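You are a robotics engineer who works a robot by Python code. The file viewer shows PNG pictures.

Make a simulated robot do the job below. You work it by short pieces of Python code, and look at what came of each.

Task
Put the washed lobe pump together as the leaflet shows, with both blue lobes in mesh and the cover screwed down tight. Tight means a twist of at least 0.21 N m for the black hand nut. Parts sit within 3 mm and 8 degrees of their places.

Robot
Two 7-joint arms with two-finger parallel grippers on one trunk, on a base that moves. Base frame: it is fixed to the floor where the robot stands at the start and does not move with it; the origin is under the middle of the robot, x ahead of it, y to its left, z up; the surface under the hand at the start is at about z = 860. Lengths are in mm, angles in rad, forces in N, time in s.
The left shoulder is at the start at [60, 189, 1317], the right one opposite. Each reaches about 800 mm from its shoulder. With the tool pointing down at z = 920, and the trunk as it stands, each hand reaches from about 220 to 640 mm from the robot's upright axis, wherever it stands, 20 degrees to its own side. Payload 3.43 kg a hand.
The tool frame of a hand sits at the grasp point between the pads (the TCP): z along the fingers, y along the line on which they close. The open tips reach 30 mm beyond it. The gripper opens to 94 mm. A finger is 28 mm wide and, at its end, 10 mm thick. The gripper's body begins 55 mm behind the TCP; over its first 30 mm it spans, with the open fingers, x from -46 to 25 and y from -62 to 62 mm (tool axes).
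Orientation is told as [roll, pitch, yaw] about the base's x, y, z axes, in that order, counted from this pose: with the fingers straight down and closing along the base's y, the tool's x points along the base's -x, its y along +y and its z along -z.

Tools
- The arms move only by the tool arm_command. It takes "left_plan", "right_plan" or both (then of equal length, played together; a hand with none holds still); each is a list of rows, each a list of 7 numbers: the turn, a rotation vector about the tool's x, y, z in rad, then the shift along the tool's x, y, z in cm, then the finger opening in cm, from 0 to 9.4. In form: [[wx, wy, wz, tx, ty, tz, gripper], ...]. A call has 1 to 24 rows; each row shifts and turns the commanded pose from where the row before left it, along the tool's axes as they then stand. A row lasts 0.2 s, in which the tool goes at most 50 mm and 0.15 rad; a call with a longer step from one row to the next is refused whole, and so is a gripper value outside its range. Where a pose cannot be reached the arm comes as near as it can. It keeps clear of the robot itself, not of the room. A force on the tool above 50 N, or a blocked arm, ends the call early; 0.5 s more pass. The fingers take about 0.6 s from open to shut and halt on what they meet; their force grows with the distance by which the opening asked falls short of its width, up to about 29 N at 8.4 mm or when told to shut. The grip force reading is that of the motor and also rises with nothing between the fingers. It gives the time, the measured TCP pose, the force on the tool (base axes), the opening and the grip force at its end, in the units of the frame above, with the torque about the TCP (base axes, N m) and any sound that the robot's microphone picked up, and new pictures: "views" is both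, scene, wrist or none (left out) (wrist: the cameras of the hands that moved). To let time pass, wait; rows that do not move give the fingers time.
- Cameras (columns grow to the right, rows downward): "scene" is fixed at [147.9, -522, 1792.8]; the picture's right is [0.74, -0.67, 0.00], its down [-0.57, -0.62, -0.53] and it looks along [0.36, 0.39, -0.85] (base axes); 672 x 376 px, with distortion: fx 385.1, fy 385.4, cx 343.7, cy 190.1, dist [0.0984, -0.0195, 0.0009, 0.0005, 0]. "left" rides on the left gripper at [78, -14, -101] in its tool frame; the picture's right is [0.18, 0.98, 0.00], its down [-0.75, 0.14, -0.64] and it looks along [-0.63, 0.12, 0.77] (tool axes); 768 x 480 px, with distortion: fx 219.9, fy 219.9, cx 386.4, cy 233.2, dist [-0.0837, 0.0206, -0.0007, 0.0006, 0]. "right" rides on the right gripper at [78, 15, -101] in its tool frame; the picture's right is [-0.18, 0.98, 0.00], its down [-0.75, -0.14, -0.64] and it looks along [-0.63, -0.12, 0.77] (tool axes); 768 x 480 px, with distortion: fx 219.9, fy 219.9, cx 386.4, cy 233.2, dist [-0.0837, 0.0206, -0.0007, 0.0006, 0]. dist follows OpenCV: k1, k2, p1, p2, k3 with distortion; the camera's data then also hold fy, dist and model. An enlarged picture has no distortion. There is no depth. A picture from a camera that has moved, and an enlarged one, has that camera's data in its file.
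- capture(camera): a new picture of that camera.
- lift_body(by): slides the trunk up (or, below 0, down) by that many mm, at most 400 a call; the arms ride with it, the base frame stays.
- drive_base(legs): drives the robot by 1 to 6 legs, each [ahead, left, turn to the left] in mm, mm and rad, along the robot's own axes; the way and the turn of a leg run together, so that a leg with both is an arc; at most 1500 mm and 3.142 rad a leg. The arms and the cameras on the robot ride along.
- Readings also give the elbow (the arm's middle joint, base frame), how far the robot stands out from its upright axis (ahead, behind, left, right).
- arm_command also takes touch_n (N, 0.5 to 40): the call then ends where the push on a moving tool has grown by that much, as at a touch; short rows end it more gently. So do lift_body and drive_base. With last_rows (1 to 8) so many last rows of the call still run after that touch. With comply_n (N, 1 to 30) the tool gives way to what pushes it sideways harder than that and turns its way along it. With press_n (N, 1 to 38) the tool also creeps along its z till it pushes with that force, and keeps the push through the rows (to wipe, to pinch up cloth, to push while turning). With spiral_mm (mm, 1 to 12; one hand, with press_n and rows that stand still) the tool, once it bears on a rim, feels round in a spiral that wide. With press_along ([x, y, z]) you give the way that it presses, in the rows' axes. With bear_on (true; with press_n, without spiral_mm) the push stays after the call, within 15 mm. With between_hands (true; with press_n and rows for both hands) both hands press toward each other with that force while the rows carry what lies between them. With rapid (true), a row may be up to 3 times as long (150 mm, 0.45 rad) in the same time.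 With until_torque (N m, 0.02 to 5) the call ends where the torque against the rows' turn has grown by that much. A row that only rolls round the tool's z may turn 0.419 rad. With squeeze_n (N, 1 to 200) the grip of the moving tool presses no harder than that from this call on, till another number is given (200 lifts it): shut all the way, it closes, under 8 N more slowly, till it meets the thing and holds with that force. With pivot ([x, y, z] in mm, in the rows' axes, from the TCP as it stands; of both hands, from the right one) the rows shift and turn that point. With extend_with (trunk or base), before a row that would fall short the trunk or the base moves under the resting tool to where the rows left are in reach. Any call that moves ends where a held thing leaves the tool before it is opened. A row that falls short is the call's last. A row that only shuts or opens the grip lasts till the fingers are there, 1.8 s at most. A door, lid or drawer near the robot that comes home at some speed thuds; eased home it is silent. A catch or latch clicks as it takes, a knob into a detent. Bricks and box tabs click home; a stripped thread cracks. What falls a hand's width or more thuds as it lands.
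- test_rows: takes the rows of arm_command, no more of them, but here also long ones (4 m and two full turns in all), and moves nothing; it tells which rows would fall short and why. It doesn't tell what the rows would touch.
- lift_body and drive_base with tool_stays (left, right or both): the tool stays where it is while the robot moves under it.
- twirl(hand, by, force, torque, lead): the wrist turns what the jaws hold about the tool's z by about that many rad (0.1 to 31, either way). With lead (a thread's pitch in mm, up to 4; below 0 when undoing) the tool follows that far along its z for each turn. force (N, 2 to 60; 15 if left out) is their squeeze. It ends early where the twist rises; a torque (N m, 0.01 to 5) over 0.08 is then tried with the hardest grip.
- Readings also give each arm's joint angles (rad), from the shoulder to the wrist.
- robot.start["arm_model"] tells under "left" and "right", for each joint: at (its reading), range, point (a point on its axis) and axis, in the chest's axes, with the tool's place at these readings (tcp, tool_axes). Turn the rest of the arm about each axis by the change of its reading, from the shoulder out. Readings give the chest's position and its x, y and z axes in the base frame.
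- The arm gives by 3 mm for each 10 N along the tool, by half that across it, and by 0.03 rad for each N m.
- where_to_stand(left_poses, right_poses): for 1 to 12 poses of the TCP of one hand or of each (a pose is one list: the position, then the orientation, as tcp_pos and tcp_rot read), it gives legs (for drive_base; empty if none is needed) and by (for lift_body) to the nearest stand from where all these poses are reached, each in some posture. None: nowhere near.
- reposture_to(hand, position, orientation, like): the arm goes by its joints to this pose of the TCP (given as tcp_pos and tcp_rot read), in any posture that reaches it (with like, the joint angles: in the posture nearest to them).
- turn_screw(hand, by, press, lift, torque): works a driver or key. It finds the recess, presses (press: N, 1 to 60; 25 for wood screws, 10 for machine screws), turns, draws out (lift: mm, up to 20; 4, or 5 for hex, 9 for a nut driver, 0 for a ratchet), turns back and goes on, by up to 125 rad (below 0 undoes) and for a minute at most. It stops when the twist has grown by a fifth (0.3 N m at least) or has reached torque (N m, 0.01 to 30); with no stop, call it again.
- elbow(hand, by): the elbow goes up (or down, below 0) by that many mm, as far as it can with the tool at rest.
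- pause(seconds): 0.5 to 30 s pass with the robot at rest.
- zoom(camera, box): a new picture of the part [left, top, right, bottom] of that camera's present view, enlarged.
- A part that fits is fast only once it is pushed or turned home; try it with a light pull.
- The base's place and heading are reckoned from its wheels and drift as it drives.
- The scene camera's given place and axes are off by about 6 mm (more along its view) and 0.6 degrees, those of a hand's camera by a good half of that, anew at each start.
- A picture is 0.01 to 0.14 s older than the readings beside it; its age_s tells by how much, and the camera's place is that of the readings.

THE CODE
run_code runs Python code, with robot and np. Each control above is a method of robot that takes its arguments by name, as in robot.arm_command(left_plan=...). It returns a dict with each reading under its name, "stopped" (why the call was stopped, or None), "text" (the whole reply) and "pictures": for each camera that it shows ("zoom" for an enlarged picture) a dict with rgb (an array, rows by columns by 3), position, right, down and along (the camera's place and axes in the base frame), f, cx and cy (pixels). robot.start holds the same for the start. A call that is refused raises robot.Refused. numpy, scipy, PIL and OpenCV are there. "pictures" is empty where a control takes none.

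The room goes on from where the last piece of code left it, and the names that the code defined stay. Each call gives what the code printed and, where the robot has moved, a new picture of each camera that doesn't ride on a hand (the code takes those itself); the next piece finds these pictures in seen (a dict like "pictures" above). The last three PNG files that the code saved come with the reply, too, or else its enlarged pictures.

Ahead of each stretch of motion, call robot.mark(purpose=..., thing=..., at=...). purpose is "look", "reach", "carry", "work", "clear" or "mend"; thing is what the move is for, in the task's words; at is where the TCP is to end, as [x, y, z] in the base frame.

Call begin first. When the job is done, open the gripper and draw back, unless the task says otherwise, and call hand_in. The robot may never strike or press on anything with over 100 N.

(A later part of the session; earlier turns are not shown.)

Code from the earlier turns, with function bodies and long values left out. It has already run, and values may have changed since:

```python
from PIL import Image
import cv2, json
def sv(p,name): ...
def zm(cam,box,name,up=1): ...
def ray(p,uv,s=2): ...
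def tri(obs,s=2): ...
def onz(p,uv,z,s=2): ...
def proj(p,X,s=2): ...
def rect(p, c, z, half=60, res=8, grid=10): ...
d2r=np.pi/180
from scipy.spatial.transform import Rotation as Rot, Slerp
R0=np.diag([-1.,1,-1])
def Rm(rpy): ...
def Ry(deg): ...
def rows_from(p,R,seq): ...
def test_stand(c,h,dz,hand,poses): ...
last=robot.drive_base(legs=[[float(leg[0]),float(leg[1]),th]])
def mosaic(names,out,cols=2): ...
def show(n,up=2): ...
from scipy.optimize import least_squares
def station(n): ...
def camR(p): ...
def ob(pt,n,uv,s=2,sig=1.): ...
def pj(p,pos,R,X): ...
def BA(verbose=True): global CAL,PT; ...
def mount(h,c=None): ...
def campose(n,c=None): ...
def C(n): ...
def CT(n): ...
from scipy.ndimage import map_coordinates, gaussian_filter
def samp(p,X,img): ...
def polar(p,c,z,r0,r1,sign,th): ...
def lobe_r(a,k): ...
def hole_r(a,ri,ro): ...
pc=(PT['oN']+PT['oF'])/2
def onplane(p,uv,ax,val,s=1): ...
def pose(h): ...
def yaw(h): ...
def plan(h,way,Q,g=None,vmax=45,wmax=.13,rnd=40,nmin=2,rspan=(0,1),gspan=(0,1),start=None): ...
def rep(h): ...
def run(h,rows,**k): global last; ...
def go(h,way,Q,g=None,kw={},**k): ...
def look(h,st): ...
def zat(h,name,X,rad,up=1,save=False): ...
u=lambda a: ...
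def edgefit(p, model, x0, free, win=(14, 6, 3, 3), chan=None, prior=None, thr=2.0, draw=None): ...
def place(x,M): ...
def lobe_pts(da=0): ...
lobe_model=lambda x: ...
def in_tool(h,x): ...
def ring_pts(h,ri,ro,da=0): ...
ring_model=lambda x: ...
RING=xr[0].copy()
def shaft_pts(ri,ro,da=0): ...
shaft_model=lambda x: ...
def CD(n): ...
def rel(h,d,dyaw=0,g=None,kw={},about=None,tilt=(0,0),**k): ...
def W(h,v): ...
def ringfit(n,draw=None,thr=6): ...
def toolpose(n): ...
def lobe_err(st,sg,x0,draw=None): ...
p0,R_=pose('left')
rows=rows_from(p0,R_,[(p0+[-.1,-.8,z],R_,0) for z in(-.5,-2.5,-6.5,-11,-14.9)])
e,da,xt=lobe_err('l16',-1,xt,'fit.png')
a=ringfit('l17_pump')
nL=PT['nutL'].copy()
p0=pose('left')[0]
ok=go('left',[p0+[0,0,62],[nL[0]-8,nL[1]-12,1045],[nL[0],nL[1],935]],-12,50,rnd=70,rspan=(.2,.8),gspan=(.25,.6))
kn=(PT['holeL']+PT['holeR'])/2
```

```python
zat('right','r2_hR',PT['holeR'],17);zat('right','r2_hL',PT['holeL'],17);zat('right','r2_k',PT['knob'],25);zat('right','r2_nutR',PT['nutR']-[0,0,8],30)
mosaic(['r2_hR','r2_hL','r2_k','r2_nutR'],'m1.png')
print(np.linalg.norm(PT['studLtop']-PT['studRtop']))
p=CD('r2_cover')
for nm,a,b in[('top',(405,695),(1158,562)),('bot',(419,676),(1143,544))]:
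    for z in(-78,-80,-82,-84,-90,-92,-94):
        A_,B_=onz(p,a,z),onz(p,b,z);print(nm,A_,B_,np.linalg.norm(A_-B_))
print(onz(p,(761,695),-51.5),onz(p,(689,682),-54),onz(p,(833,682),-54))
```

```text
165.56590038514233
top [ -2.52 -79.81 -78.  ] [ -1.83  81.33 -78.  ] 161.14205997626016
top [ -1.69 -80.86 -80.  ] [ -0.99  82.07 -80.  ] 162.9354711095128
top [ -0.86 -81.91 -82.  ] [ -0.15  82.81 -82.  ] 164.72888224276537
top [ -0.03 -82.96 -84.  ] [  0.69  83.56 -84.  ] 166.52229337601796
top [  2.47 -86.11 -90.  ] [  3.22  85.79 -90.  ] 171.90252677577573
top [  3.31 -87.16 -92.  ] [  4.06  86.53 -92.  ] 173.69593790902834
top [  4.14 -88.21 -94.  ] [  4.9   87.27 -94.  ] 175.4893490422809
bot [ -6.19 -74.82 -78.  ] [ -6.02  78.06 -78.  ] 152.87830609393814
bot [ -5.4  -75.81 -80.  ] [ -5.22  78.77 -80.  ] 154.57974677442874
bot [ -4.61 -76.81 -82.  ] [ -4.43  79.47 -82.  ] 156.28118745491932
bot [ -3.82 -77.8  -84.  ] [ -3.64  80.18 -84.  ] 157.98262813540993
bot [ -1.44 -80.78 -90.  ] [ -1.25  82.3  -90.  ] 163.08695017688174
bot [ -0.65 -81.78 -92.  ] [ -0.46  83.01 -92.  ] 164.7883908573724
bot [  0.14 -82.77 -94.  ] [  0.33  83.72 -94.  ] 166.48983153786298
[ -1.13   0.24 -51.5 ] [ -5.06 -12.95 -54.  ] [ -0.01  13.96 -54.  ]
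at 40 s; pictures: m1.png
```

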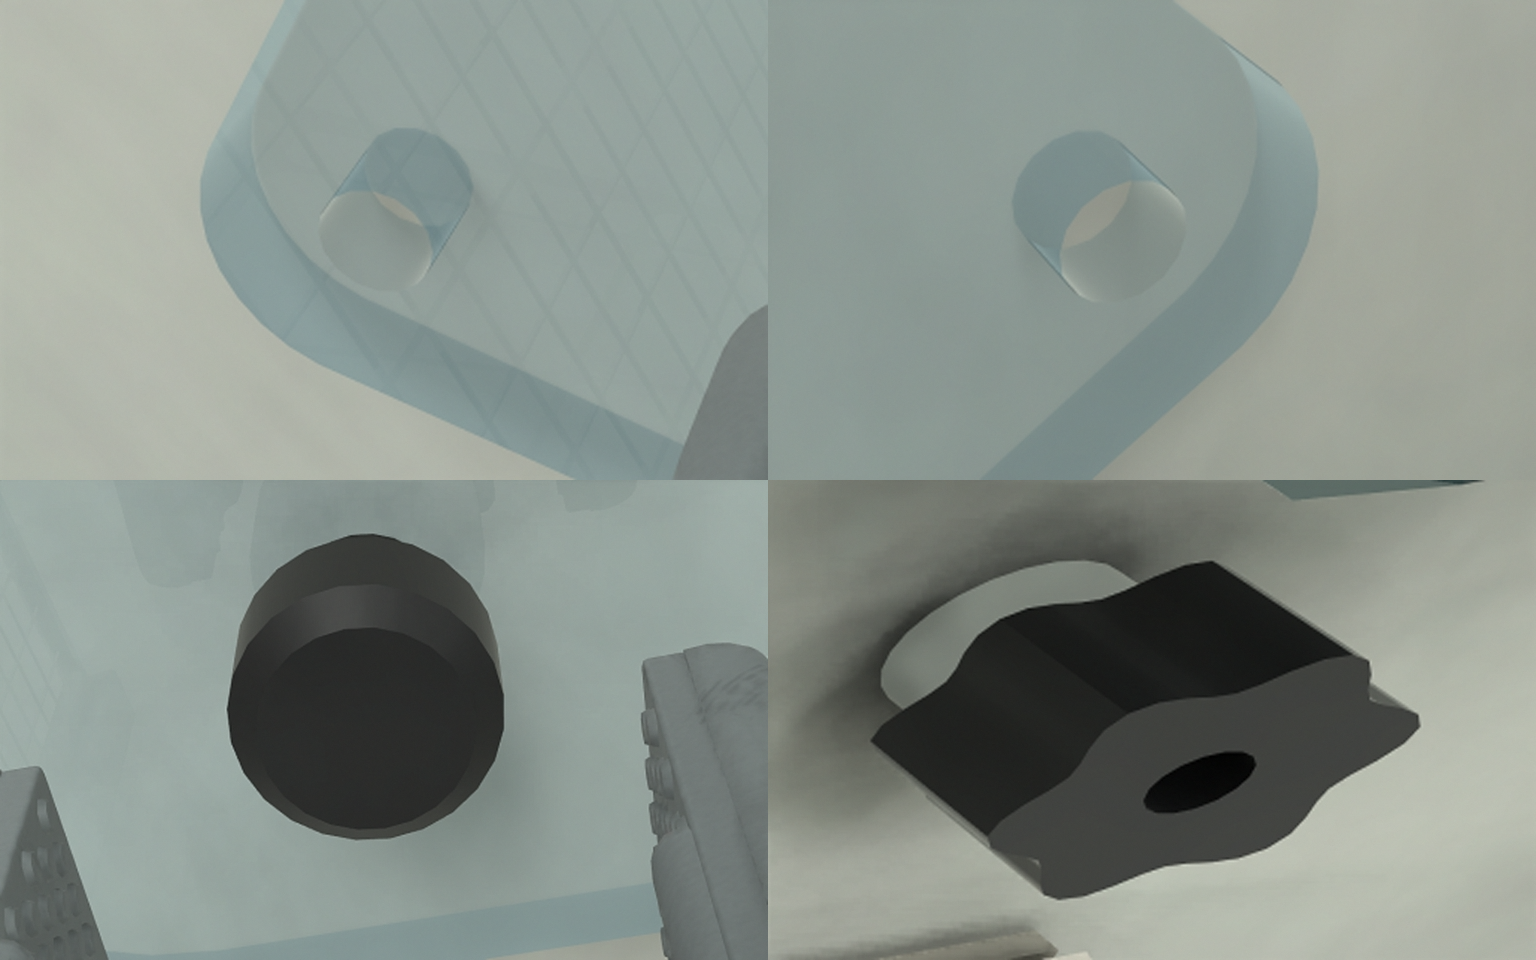

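```python
def cov_pts(h,r,t,da=0):
    a=np.arange(0,360,6)*d2r+da
    return np.vstack([np.c_[r*np.cos(a),sg*h+r*np.sin(a),0*a+z] for sg in(1,-1) for z in(0,-t)])
cov_model=lambda x:(place(x,cov_pts(*x[6:9])),place(x,cov_pts(*x[6:9],.002)))
def multifit(ps,model,x0,free,win=(14,6,3,3),thr=1.,draw=None):
    chs=[[gaussian_filter(p['rgb'][...,i].astype(float),1.) for i in range(3)] for p in ps];x=np.array(x0,float)
    for w in win:
        X,Xn=model(x);D=[]
        for p,ch in zip(ps,chs):
            uv=proj(p,X,1);tg=proj(p,Xn,1)-uv;tg/=np.linalg.norm(tg,axis=1)[:,None];nr=np.c_[tg[:,1],-tg[:,0]]
            s=np.arange(-w,w+.01,.25);q=uv[:,None]+nr[:,None]*s[None,:,None]
            g=np.sqrt(sum(np.gradient(map_coordinates(c,[q[...,1],q[...,0]],order=3,cval=np.nan),.25,axis=1)**2 for c in ch))
            ok=~np.isnan(g).any(1);g=np.nan_to_num(g);i=g.argmax(1);ok&=(g.max(1)>thr)&(i>0)&(i<len(s)-1)
            D.append((p,uv+nr*s[i][:,None],nr,ok))
        def f(y):
            z=x.copy();z[free]=y;M=model(z)[0];return np.concatenate([((proj(p,M,1)-e)*nr).sum(1)[ok] for p,e,nr,ok in D])
        so=least_squares(f,x[free],loss='cauchy',f_scale=max(.6,w/5));x[free]=so.x
    if draw:
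        ims=[]
        for p in ps:
            im=p['rgb'].copy()
            for a in proj(p,model(x)[0],1): cv2.circle(im,(int(round(a[0])),int(round(a[1]))),1,(255,40,0),-1)
            ims.append(im)
        Image.fromarray(np.hstack(ims)).save(draw)
    return x,len(so.fun),round(float(np.median(np.abs(so.fun))),2)
xc=multifit([CD('r2_hR'),CD('r2_hL')],cov_model,[-.1,.4,-83,-.2,0,0,82.85,4.9,10],[0,1,2,3,7,8],win=(8,4,3));print(xc)
rel('right',[W('right',xc[0][:3]-[0,0,-35.5])],xc[0][3],vmax=20,kw=dict(touch_n=6))
def covlook(st,x0,free,draw=None):
    look('right',st);t,R=toolpose(st+'_full')
    for nm,sg in(('hR',-1),('hL',1)): zat('right',f'{st}_{nm}',t+R@place(x0,np.array([[0,sg*82.85,-6.]]))[0],19)
    x=multifit([CD(st+'_hR'),CD(st+'_hL')],cov_model,x0,free,win=(18,10,5,3,3),draw=draw);print(x);return x
x0=xc[0].copy();x0[:4]=[0,0,-35.5,0]
xc=covlook('r3',x0,[0,1,2,3],'fit.png')
```

```text
(array([ -0.16,   0.42, -82.08,   0.02,   0.  ,   0.  ,  82.85,   4.55,  11.91]), 222, 0.28)
t 41.7 stop: None | right [383.4, -329.1, 909.7] [ -0.17  -0.11 -20.8 ] F [0.7, -0.9, -0.1] T [0.0, 0.05, -0.01] open 49.5 grip 0.0 chest [189.7, 87.6, 1315.3]
["right joints allow a turn about the tool's z of: [3.316, -2.618]"]
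(array([  1.1 ,   0.37, -36.27,   0.01,   0.  ,   0.  ,  82.85,   4.55,  11.91]), 222, 0.49)
at 42 s; pictures: scene, r3_full.png, fit.png
```

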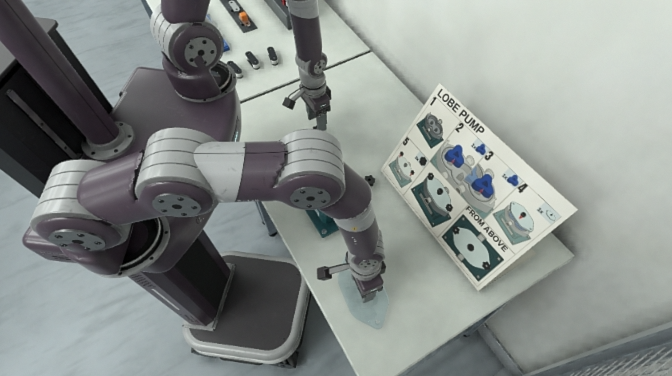

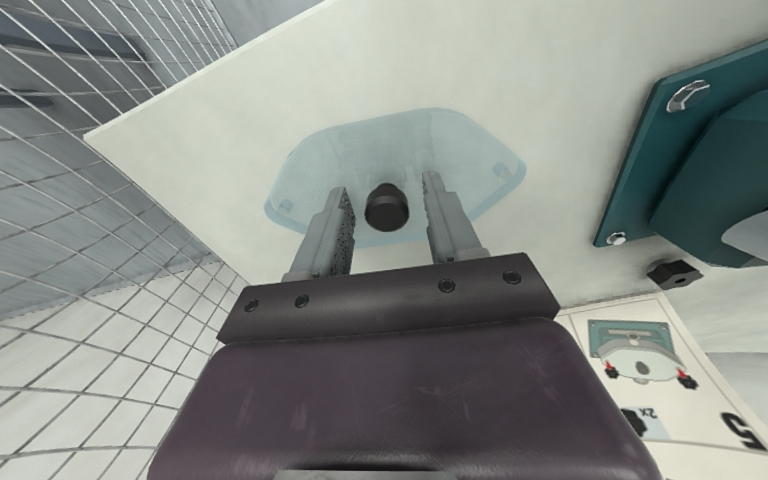

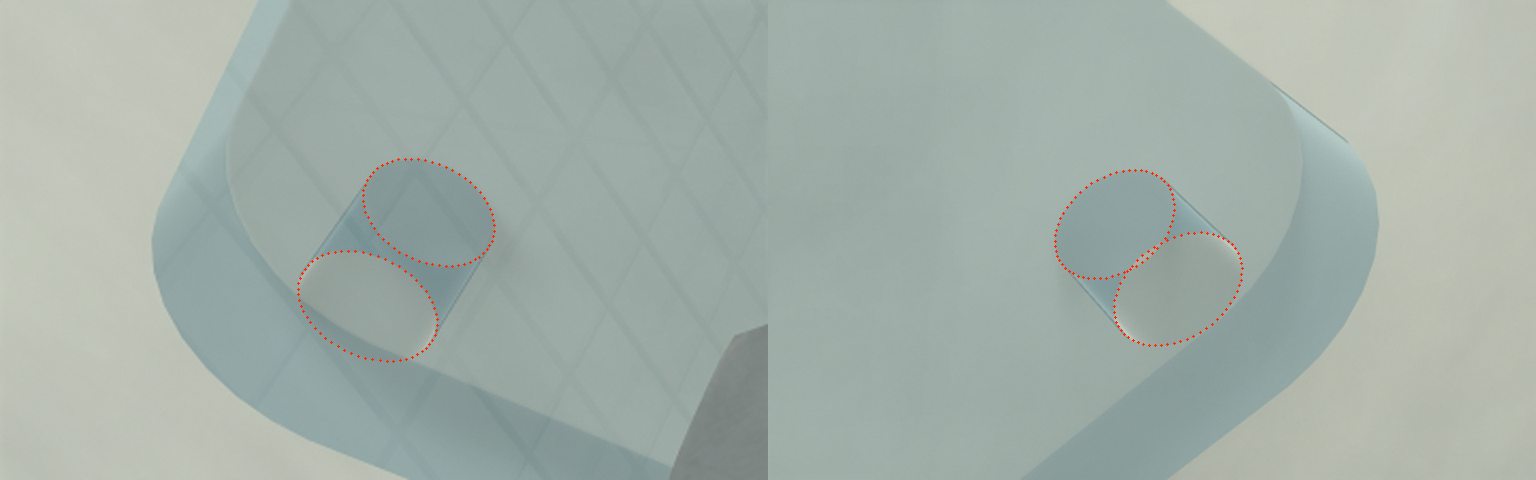

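```python
run('right',[[0,0,0,0,0,0,0]])
xc=covlook('r4',xc[0],[0,1,2,3])
ps=-12.63-xc[0][3]
tC=np.array([495.2,-72.2,998.2+12])-Ry(ps)@R0@xc[0][:3];print(tC,ps)
if 22<last['right_opening']<30:
    robot.mark(purpose='carry',thing='cover onto the two studs',at=list(tC-[0,0,36]))
    p0=pose('right')[0]
    if go('right',[[p0[0]+2,p0[1]+5,1078],[tC[0],tC[1],1080],tC+[0,0,10]],ps,0,vmax=40,rnd=70,rspan=(.2,.8)):
        xc=covlook('r5',xc[0],[0,1,2,3,4,5],'fit.png')
        zat('right','r5_pump',pc+[0,0,20],95);print(ringfit('r5_pump','fit2.png',4))
```

```text
t 42.3 stop: None | right [383.7, -328.7, 909.8] [ -0.17   0.   -20.8 ] F [-0.4, 0.9, 3.5] T [0.28, -0.13, 0.01] open 27.1 grip 29.3 chest [189.6, 88.0, 1315.4]
["right joints allow a turn about the tool's z of: [3.316, -2.618]"]
(array([  0.99,   0.48, -36.39,   0.02,   0.  ,   0.  ,  82.85,   4.55,  11.91]), 225, 0.48)
[ 494.13  -72.45 1046.59] -12.654036852475297
t 45.8 stop: None | right [493.7, -73.4, 1057.5] [  0.23   0.   -12.66] F [-0.8, -0.3, -2.3] T [0.0, -0.01, 0.0] open 27.1 grip 29.2 chest [188.7, 89.9, 1314.9]
["right joints allow a turn about the tool's z of: [2.793, -3.142]"]
(array([  0.99,   0.22, -36.34,   0.16,   0.21,  -0.15,  82.85,   4.55,  11.91]), 224, 0.27)
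(array([497.59, -71.59, 959.74, -12.79,   0.  ,   0.  ,  29.96,  41.44,  44.46]), 275, 0.01)
at 46 s; pictures: scene, r5_full.png, fit.png, fit2.png
```

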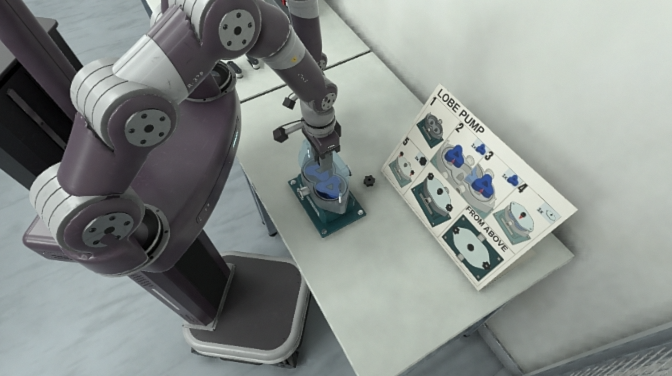

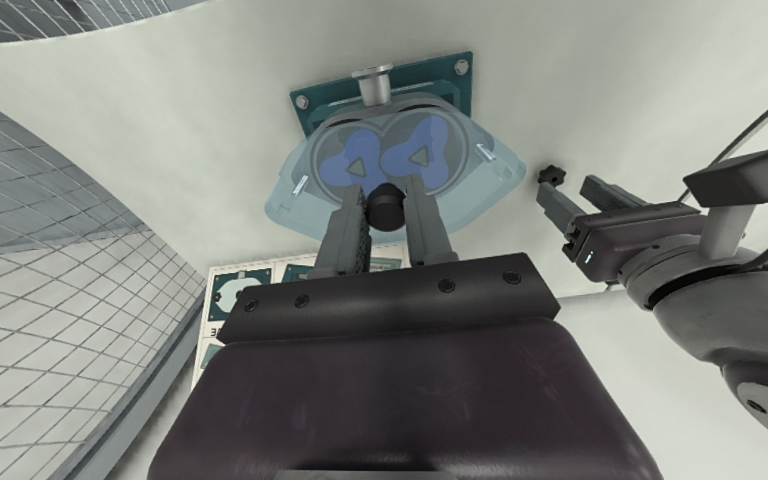

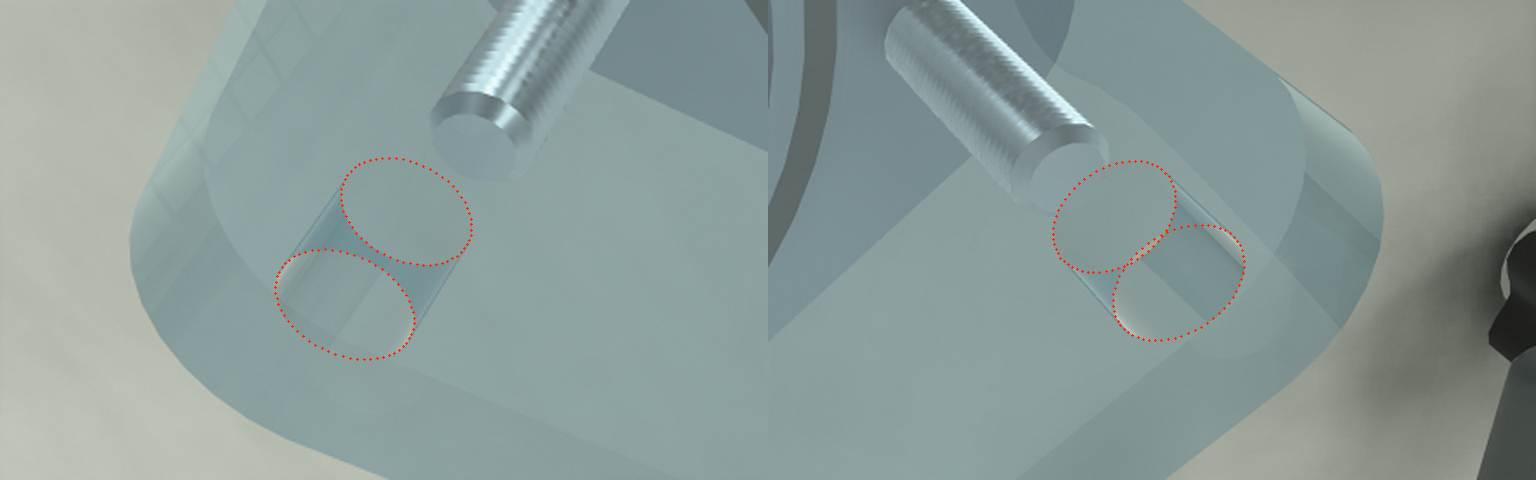

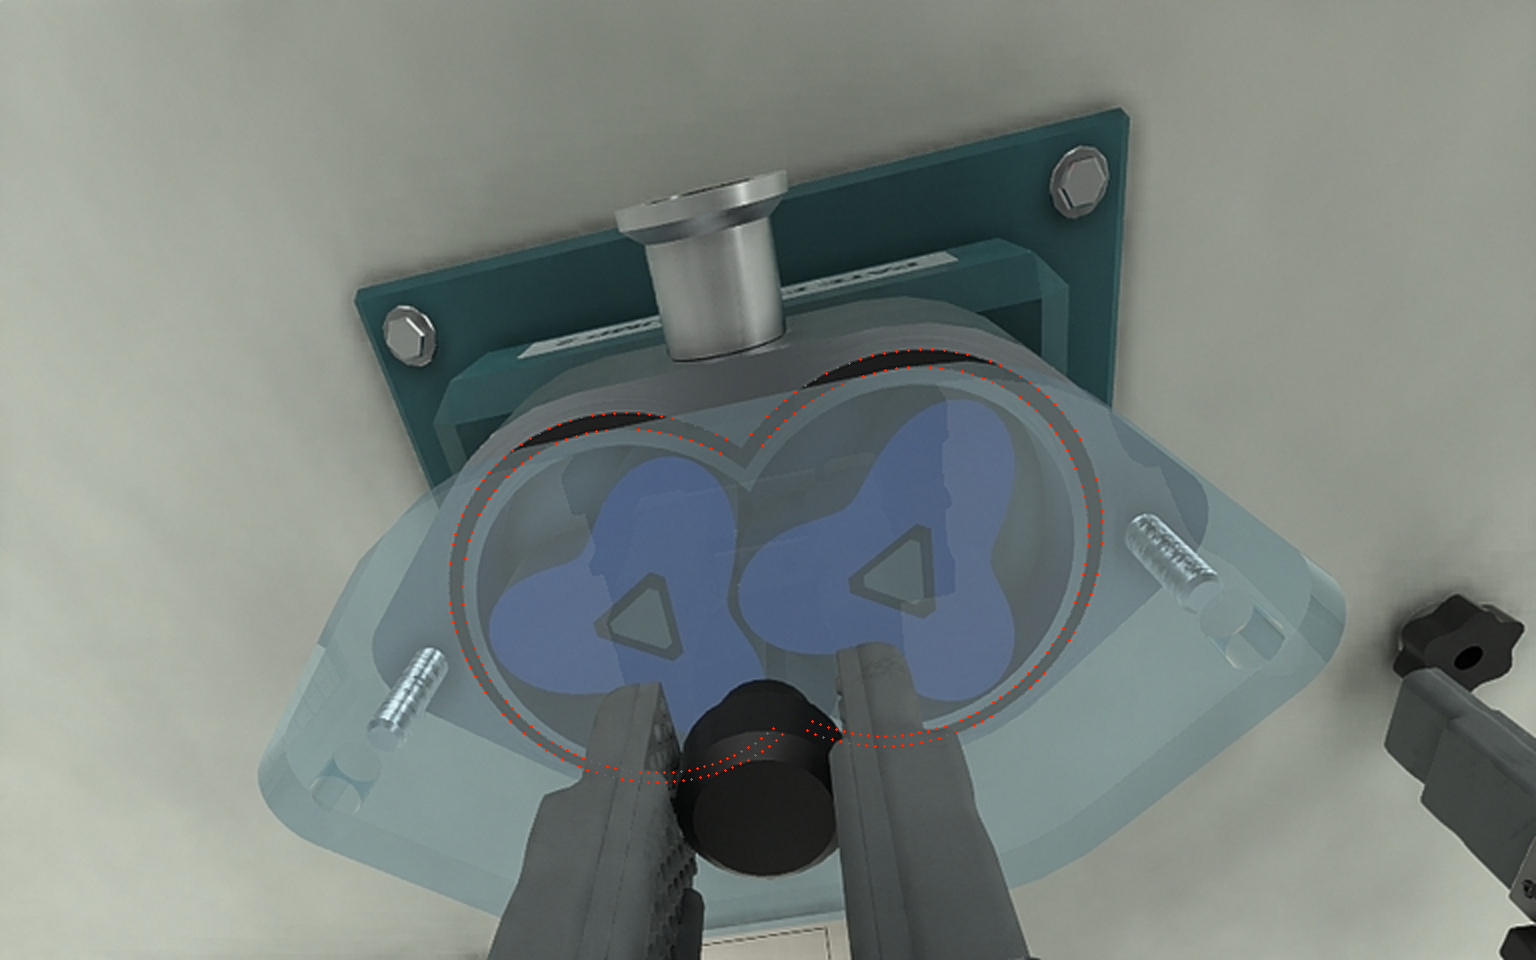

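```python
def ring_tool(n,thr=4,draw=None):
    a=ringfit(n,None,thr);t,R=toolpose(n);x=a[0].copy();x[:3]=R.T@(a[0][:3]-t)
    x[3:6]=Rot.from_matrix(R.T@Rot.from_euler('z',a[0][3],degrees=True).as_matrix()).as_euler('zxy',degrees=True)
    return edgefit(CD(n),ring_model,x,[0,1,2,3,4,5],win=(2,2),thr=thr,draw=draw)
def cov_err(st,xc):
    r=ring_tool(st+'_pump');print('ring',r)
    S_=place(r[0],np.array([[0,-82.85,36.],[0,82.85,36.]]));H=place(xc,np.array([[0,-82.85,-11.9],[0,82.85,-11.9]]))
    print('studs px',proj(CD(st+'_hR'),S_[0],1),proj(CD(st+'_hL'),S_[1],1));print('err R,L',S_-H)
    return (S_-H).mean(0),r[0][3]-xc[3]
e,da=cov_err('r5',xc[0]);print(e,da)
for z in(-58,-59,-60,-61):
    A_,B_=onz(CD('r5_hR'),(477,146),z,1),onz(CD('r5_hL'),(301,175),z,1);print(A_,B_,np.linalg.norm(A_-B_))
```

```text
ring (array([  2.44,   1.05, -95.4 ,  -0.04,  -0.17,  -0.12,  29.96,  41.44,  44.46]), 275, 0.02)
studs px [472.77 146.54] [297.79 176.46]
err R,L [[  1.05   0.89 -10.62]
 [  1.63   0.89 -11.71]]
[  1.34   0.89 -11.17] -0.19923720999713634
[  1.74 -80.66 -58.  ] [  1.53  83.54 -58.  ] 164.2053905822294
[  2.24 -81.26 -59.  ] [  2.03  83.98 -59.  ] 165.23357295059384
[  2.73 -81.85 -60.  ] [  2.52  84.41 -60.  ] 166.2617553189583
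[  3.23 -82.45 -61.  ] [  3.01  84.84 -61.  ] 167.28993768732275
at 46 s; pictures: none, as the robot has not moved
```

```python
rel('right',[W('right',[1.4,1.0,-9])],-.13,vmax=6)
xc=covlook('r6',xc[0],[0,1,2,3],'fit.png');zat('right','r6_pump',pc+[0,0,20],95)
e,da=cov_err('r6',xc[0]);print(e,da)
```

```text
t 46.6 stop: None | right [494.6, -71.0, 1047.0] [  0.11   0.   -12.66] F [0.7, 0.0, -2.1] T [0.02, -0.02, 0.06] open 27.1 grip 28.8 chest [188.7, 90.1, 1314.9]
["right joints allow a turn about the tool's z of: [2.793, -3.142]"]
(array([  0.99,   0.22, -36.33,   0.16,   0.21,  -0.15,  82.85,   4.55,  11.91]), 215, 0.29)
ring (array([  1.59,  -0.36, -85.71,  -0.03,  -0.13,  -0.12,  29.96,  41.44,  44.46]), 257, 0.02)
studs px [405.65 202.84] [327.41 217.72]
err R,L [[ 0.22 -0.53 -0.98]
 [ 0.76 -0.53 -1.98]]
[ 0.49 -0.53 -1.48] -0.18917784339787624
at 47 s; pictures: scene, r6_full.png, fit.png
```

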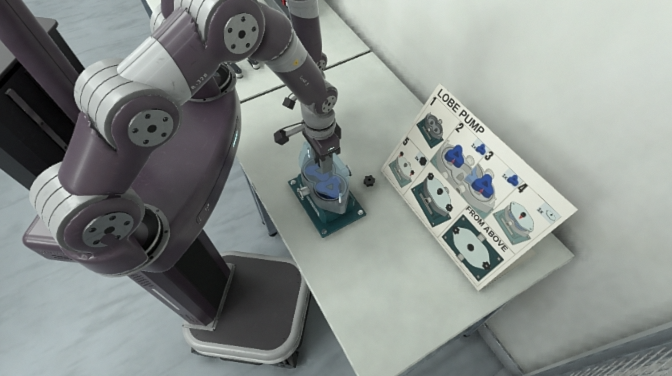

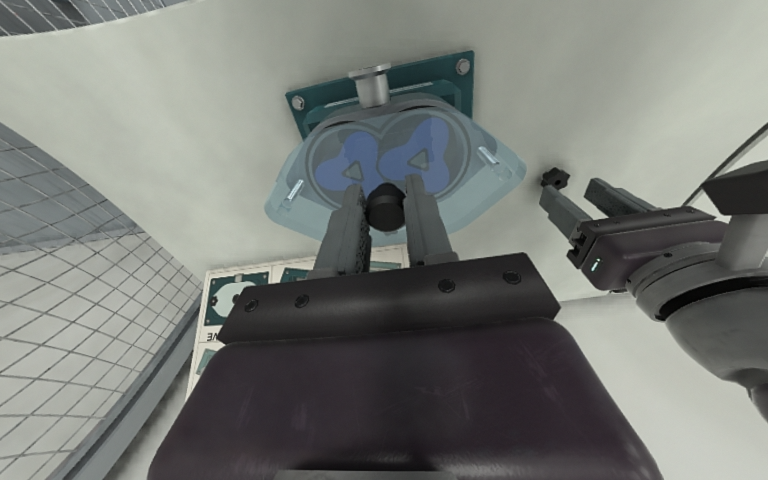

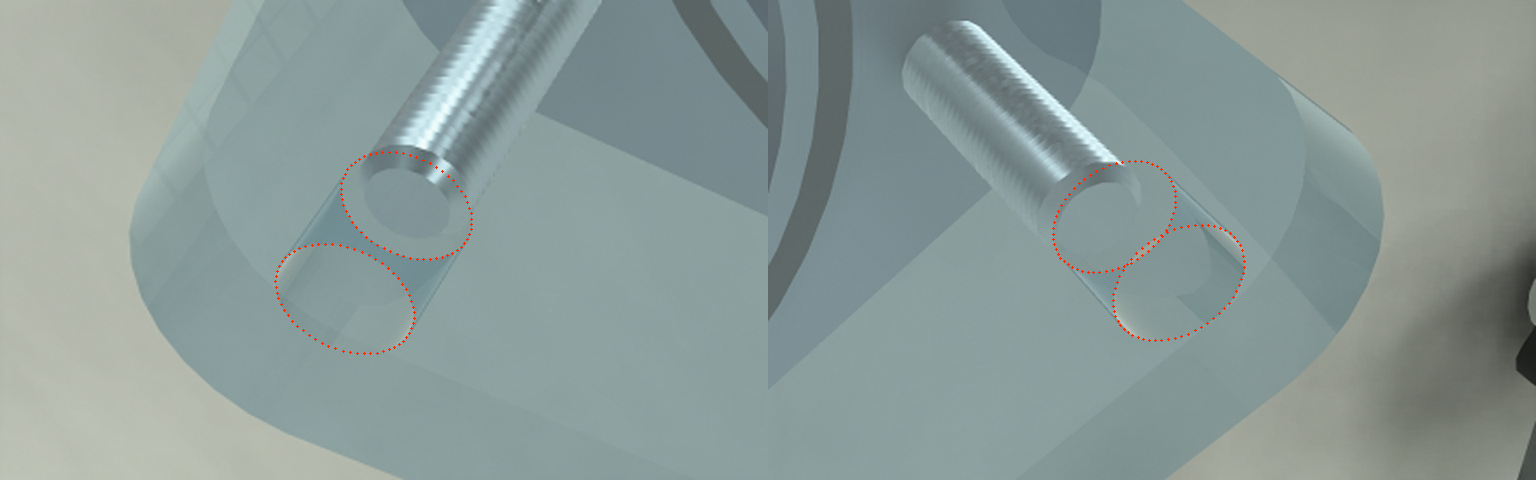

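```python
p0,R_=pose('right');c_=W('right',[.45,-.45,0]);Q=Rot.from_euler('z',-.12,degrees=True).as_matrix()@R_
rows=rows_from(p0,R_,[(p0+c_+[0,0,z],Q,0) for z in(-1,-3.5,-8,-13,-18,-23,-28,-32.5,-35.5,-37.5,-39,-40)])
run('right',rows,touch_n=8)
xc=covlook('r7',xc[0],[0,1,2,3],'fit.png');zat('right','r7_pump',pc+[0,0,20],95,2,True)
e,da=cov_err('r7',xc[0]);print(e,da)
```

```text
t 49.7 stop: stopped in row 12 (right hand): the force on the tool changed by as much as was asked; the commanded pose now lies on the row's line, as far along as the tool got | right [495.3, -72.5, 1010.0] [  0.06   0.   -12.55] F [0.6, 0.6, -0.9] T [-0.07, 0.05, 0.01] open 27.1 grip 29.2 chest [188.6, 90.1, 1314.9]
["right joints allow a turn about the tool's z of: [2.793, -3.142]", "stopped in row 12 (right hand): the force on the tool changed by as much as was asked; the commanded pose now lies on the row's line, as far along as the tool got"]
(array([  0.97,  -0.03, -35.66,   0.2 ,   0.21,  -0.15,  82.85,   4.55,  11.91]), 155, 1.27)
ring (array([  0.48,   0.45, -48.19,  -0.01,  -0.01,  -0.11,  29.96,  41.44,  44.46]), 269, 0.02)
studs px [192.69 516.73] [571.67 439.28]
err R,L [[-0.9   0.43 35.69]
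 [-0.28  0.44 35.05]]
[-0.59  0.44 35.37] -0.2131957185276673
at 50 s; pictures: scene, r7_full.png, fit.png, r7_pump_v.png
```

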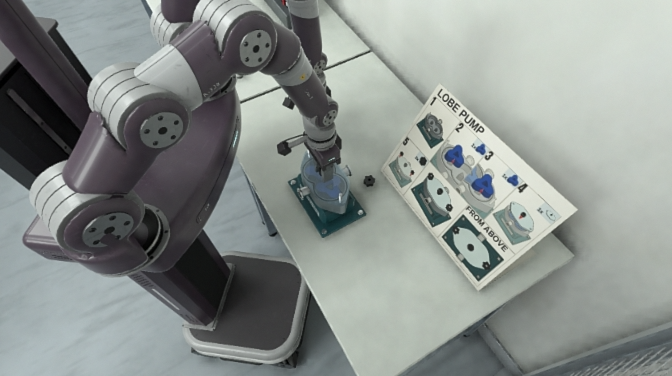

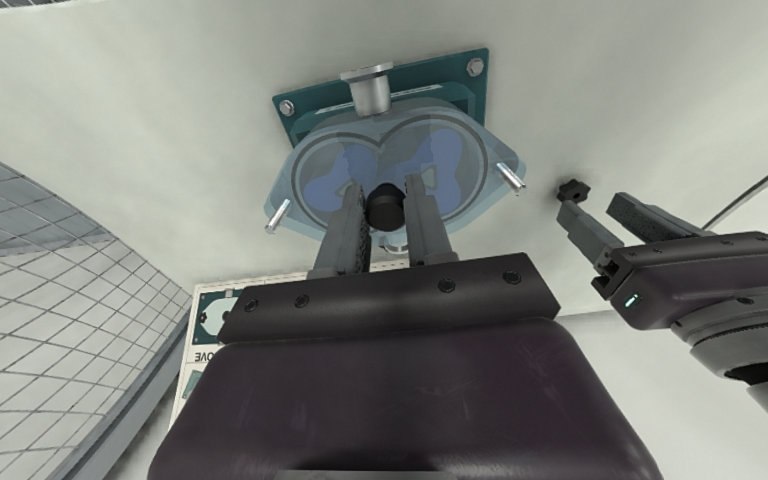

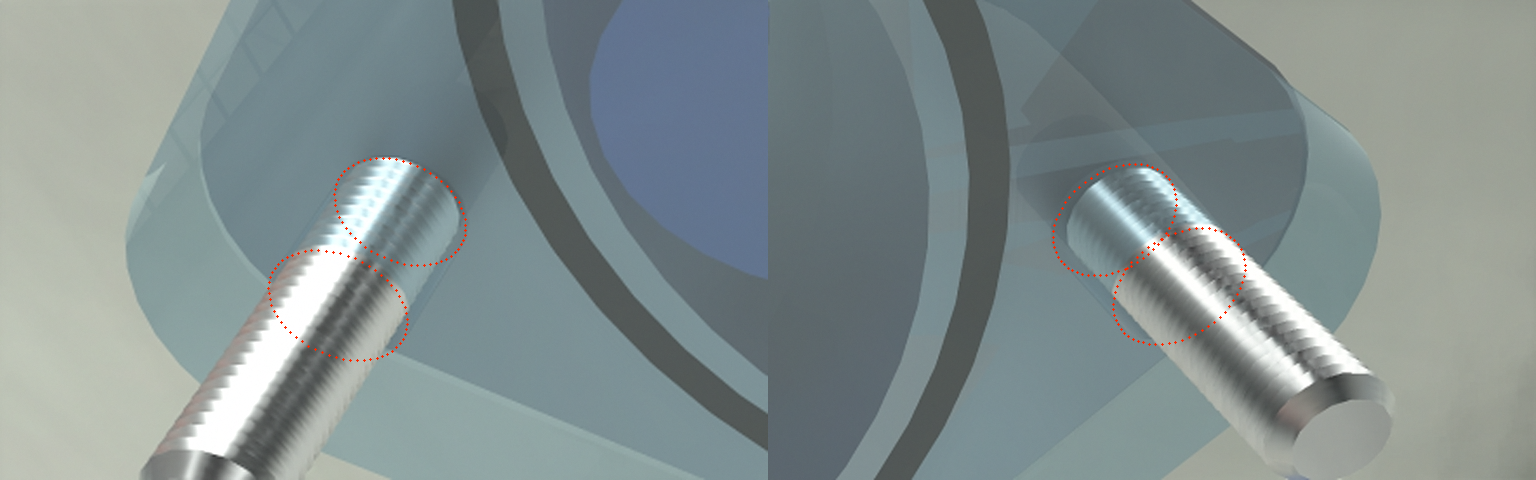

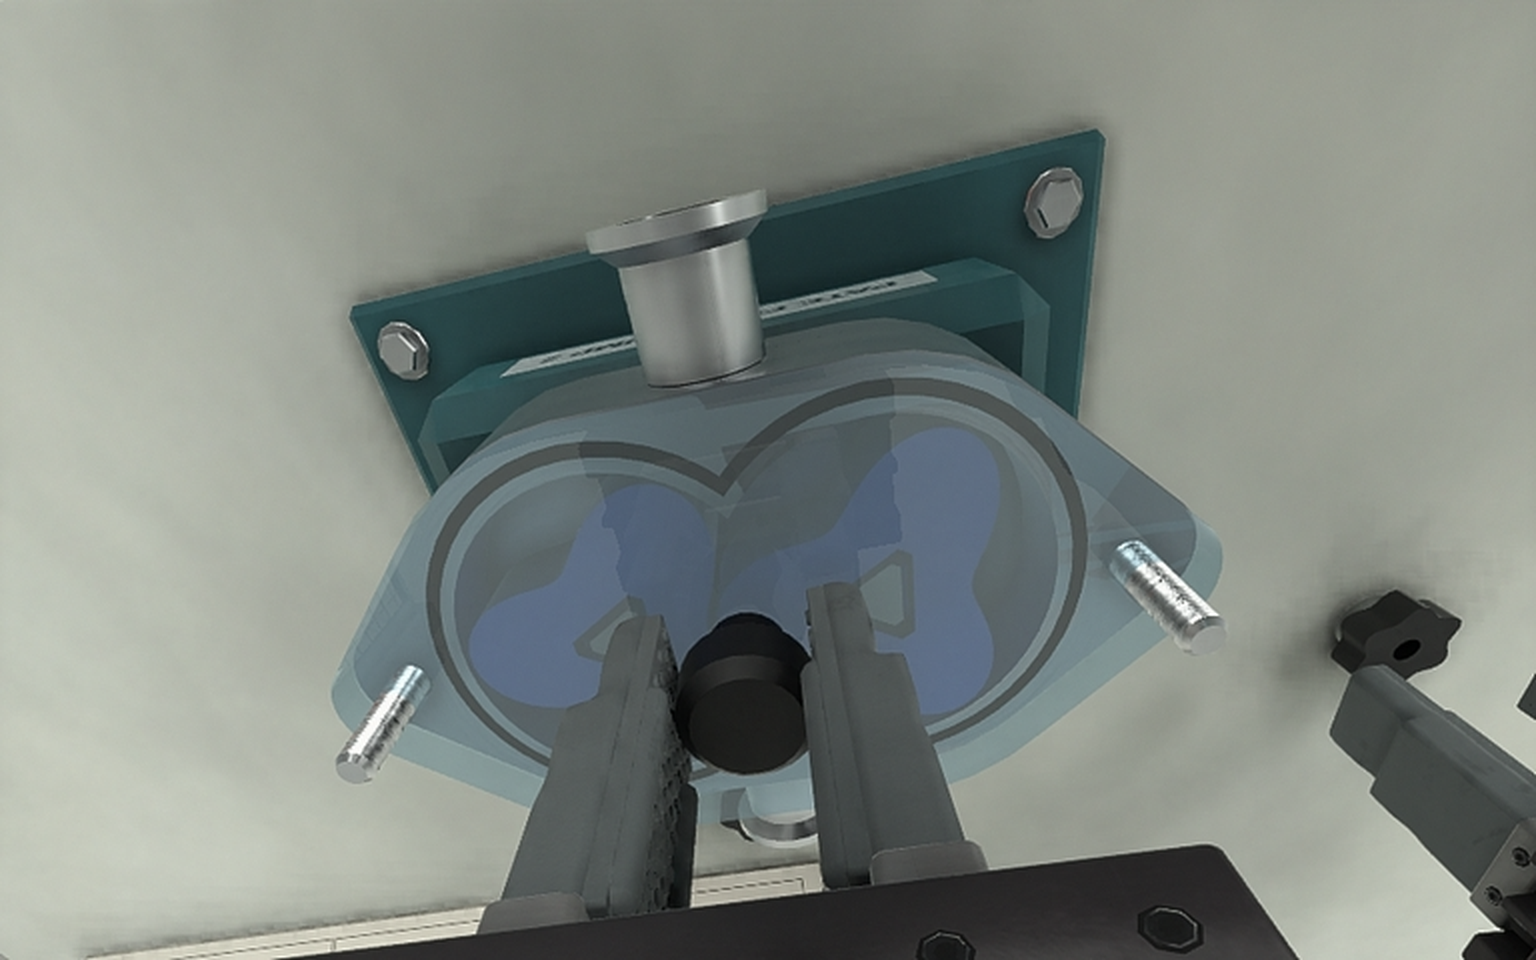

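```python
nR=PT['nutR'].copy();sR=PT['studRtop'];sL=PT['studLtop']
xy=lambda a,z:np.array([a[0],a[1],z])
p0,R_=pose('right')
print(robot.test_rows(right_plan=rows_from(p0,R_,[(p0+[0,0,45],R_,46),(xy(nR,1040),Ry(-34),46),(xy(nR,930),Ry(-34),46),(xy(nR+[4,0,0],894),Ry(-34),46),(xy(nR,1050),Ry(-34),46),(xy(sR,1050),Ry(-12),46),(xy(sR,1008),Ry(-12),46),(xy(sR,1008),Ry(-100),46),(xy(sR,1008),Ry(-160),46),(xy(sR,1008),Ry(0),46),(xy(sR,1008),Ry(120),46)]))['text'])
p0,R_=pose('left')
print(robot.test_rows(left_plan=rows_from(p0,R_,[(xy(nL,896),R_,46),(xy(nL,1050),R_,46)]))['text'])
# nut outline model from the close picture
p=CD('l18_nut')
def nut_pts(r0,r1,r2,rh,da=0):
    a=np.arange(0,360,3)*d2r+da;r=r0+r1*np.cos(6*a)+r2*np.cos(12*a);b=np.arange(0,360,8)*d2r+da
    return np.r_[np.c_[r*np.cos(a),r*np.sin(a),0*a],np.c_[rh*np.cos(b),rh*np.sin(b),0*b]]
nut_model=lambda x:(place(x,nut_pts(*x[6:10])),place(x,nut_pts(*x[6:10],.002)))
for n,k,a0 in[('l1_nutL','nutL',-12),('l1_nutR','nutR',26),('l18_nut','nutL',-12),('l2_nutR','nutR',26)]:
    print(n,edgefit(C(n),nut_model,[*PT[k],a0,0,0,15.1,1.7,0,4.3],[0,1,3,6,7,8,9],win=(20,10,5,3),thr=1))
q=C('l2_nutR');top=onz(q,(1193,638),883.9);o,d=ray(q,(1391,466));t=((top-o)[:2]@d[:2])/(d[:2]@d[:2]);print(top,o+t*d)
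top=onz(q,(1182,665),883.9);t=((top-o)[:2]@d[:2])/(d[:2]@d[:2]);print(top,o+t*d)
print([np.linalg.norm((onz(q,uv,862)-onz(q,(754,498),883.9))[:2]) for uv in[(960,47),(1200,125),(1345,330)]])
print('flange',tri([(C('l1_pump'),(960,810)),(C('s_pump'),(897,212))]))
```

```text
every row is in reach
every row is in reach
l1_nutL (array([636.52, 124.14, 883.88, -10.4 ,   0.  ,   0.  ,  15.16,   1.7 ,  -0.  ,   4.28]), 163, 0.19)
l1_nutR (array([ 618.61, -120.77,  883.9 ,   25.52,    0.  ,    0.  ,   15.16,    1.7 ,    0.01,    4.3 ]), 156, 0.24)
l18_nut (array([637.63, 124.88, 883.88, -10.31,   0.  ,   0.  ,  14.93,   1.67,  -0.  ,   4.23]), 165, 0.24)
l2_nutR (array([ 619.33, -120.92,  883.9 ,   25.5 ,    0.  ,    0.  ,   15.19,    1.7 ,   -0.01,    4.3 ]), 164, 0.25)
[ 634.66 -113.71  883.9 ] [ 634.63 -113.71  869.75]
[ 634.98 -115.68  883.9 ] [ 634.44 -115.62  868.11]
[np.float64(10.415852286871031), np.float64(10.735250068214052), np.float64(10.60521472749116)]
flange (array([569.16, -72.81, 952.84]), array([1.76, 1.76]))
at 50 s; pictures: scene
```

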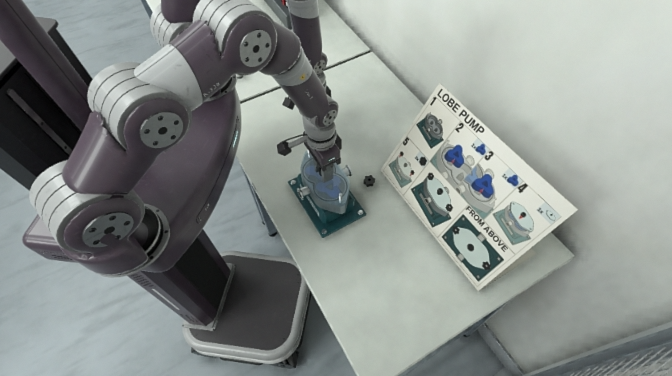

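```python
p0=pose('right')[0]
robot.mark(purpose='clear',thing='cover',at=list(p0+[0,0,40]))
run('right',[[0,0,0,0,0,0,4.6]])
robot.mark(purpose='reach',thing='right black hand nut',at=list(xy(nR,898)))
NUT=[15.16,1.7,0,4.3]
def nutlook(h,st,x0,free=[0,1,2,3],draw='fit.png'):
    look(h,st);t,R=toolpose(st+'_full');zat(h,st+'_nut',t+R@np.array(x0[:3])-[0,0,5],32)
    x=edgefit(CD(st+'_nut'),nut_model,[*x0[:6],*NUT],free,win=(25,15,8,4,3),thr=1,draw=draw);print(x);return x
if go('right',[p0+[0,0,58],xy(nR,1058),xy(nR,932)],-34.5,46,rnd=40,vmax=40,rspan=(.15,.6)):
    xn=nutlook('right','r8',[0,0,-48,0,0,0])
```

```text
t 50.2 stop: None | right [495.4, -72.7, 1010.1] [  0.06   0.11 -12.55] F [-0.4, -0.1, -1.2] T [0.02, 0.01, -0.01] open 46.1 grip 0.0 chest [188.6, 90.2, 1314.9]
["right joints allow a turn about the tool's z of: [2.793, -3.142]"]
t 52.8 stop: None | right [619.5, -122.5, 933.3] [  0.17  -0.11 -34.72] F [0.1, 0.0, 0.4] T [0.01, 0.0, 0.02] open 46.1 grip 0.0 chest [188.9, 90.0, 1314.9]
["right joints allow a turn about the tool's z of: [2.443, -3.491]"]
(array([  0.19,   1.19, -49.71,   0.19,   0.  ,   0.  ,  15.16,   1.7 ,   0.  ,   4.3 ]), 165, 0.24)
at 53 s; pictures: scene, r8_full.png, fit.png
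```

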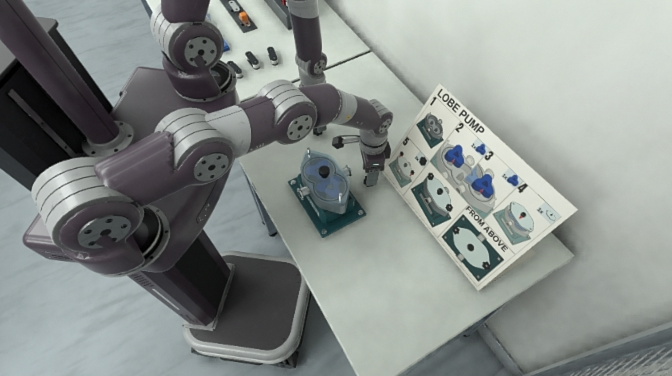

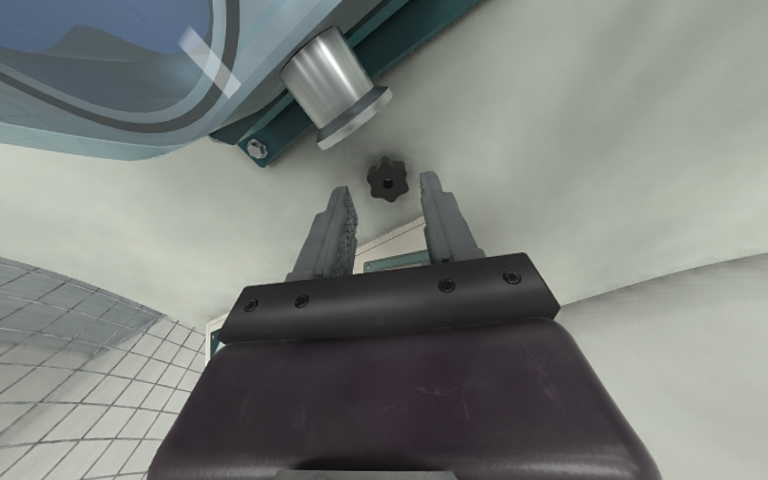

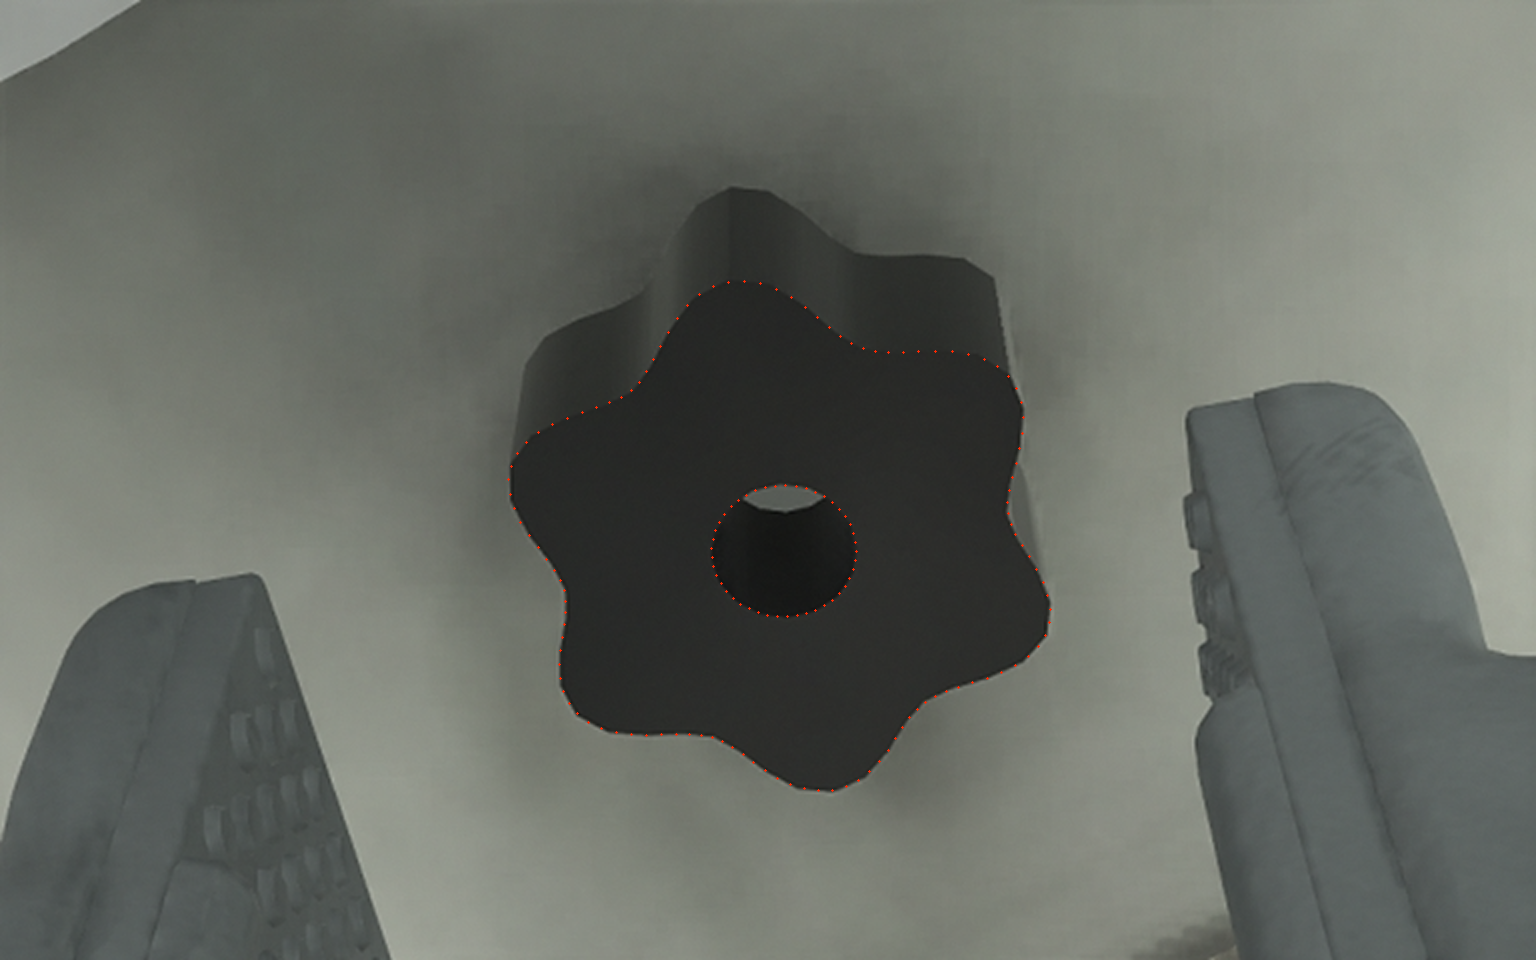

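```python
rel('right',[W('right',xn[0][:3]-[0,0,-14.5])],xn[0][3],vmax=20,kw=dict(touch_n=6))
xn=nutlook('right','r9',[0,0,-14.5,0,0,0])
if xn[1]>140 and xn[2]<.5 and abs(xn[0][0])<.7 and abs(xn[0][1])<1.5 and last['stopped'] is None:
    run('right',[[0,0,0,0,0,0,0]])
    xn=nutlook('right','r10',xn[0],[0,1,2,3,4,5])
```

```text
t 54.6 stop: None | right [618.8, -120.7, 897.7] [  0.17  -0.11 -34.72] F [0.0, -0.5, 0.2] T [-0.04, -0.01, 0.0] open 46.1 grip 0.1 chest [189.0, 89.9, 1314.9]
["right joints allow a turn about the tool's z of: [2.443, -3.491]"]
(array([  0.03,   0.11, -15.3 ,   0.15,   0.  ,   0.  ,  15.16,   1.7 ,   0.  ,   4.3 ]), 162, 0.24)
t 55.1 stop: None | right [619.0, -120.6, 897.4] [  0.06   0.   -34.72] F [-0.5, -0.4, -0.1] T [-0.03, 0.0, -0.04] open 31.8 grip 28.9 chest [188.9, 90.0, 1314.9]
["right joints allow a turn about the tool's z of: [2.443, -3.491]"]
(array([  0.54,   0.13, -15.16,   0.03,  -0.21,  -0.28,  15.16,   1.7 ,   0.  ,   4.3 ]), 157, 0.23)
at 55 s; pictures: scene, r9_full.png, r10_full.png, fit.png
```

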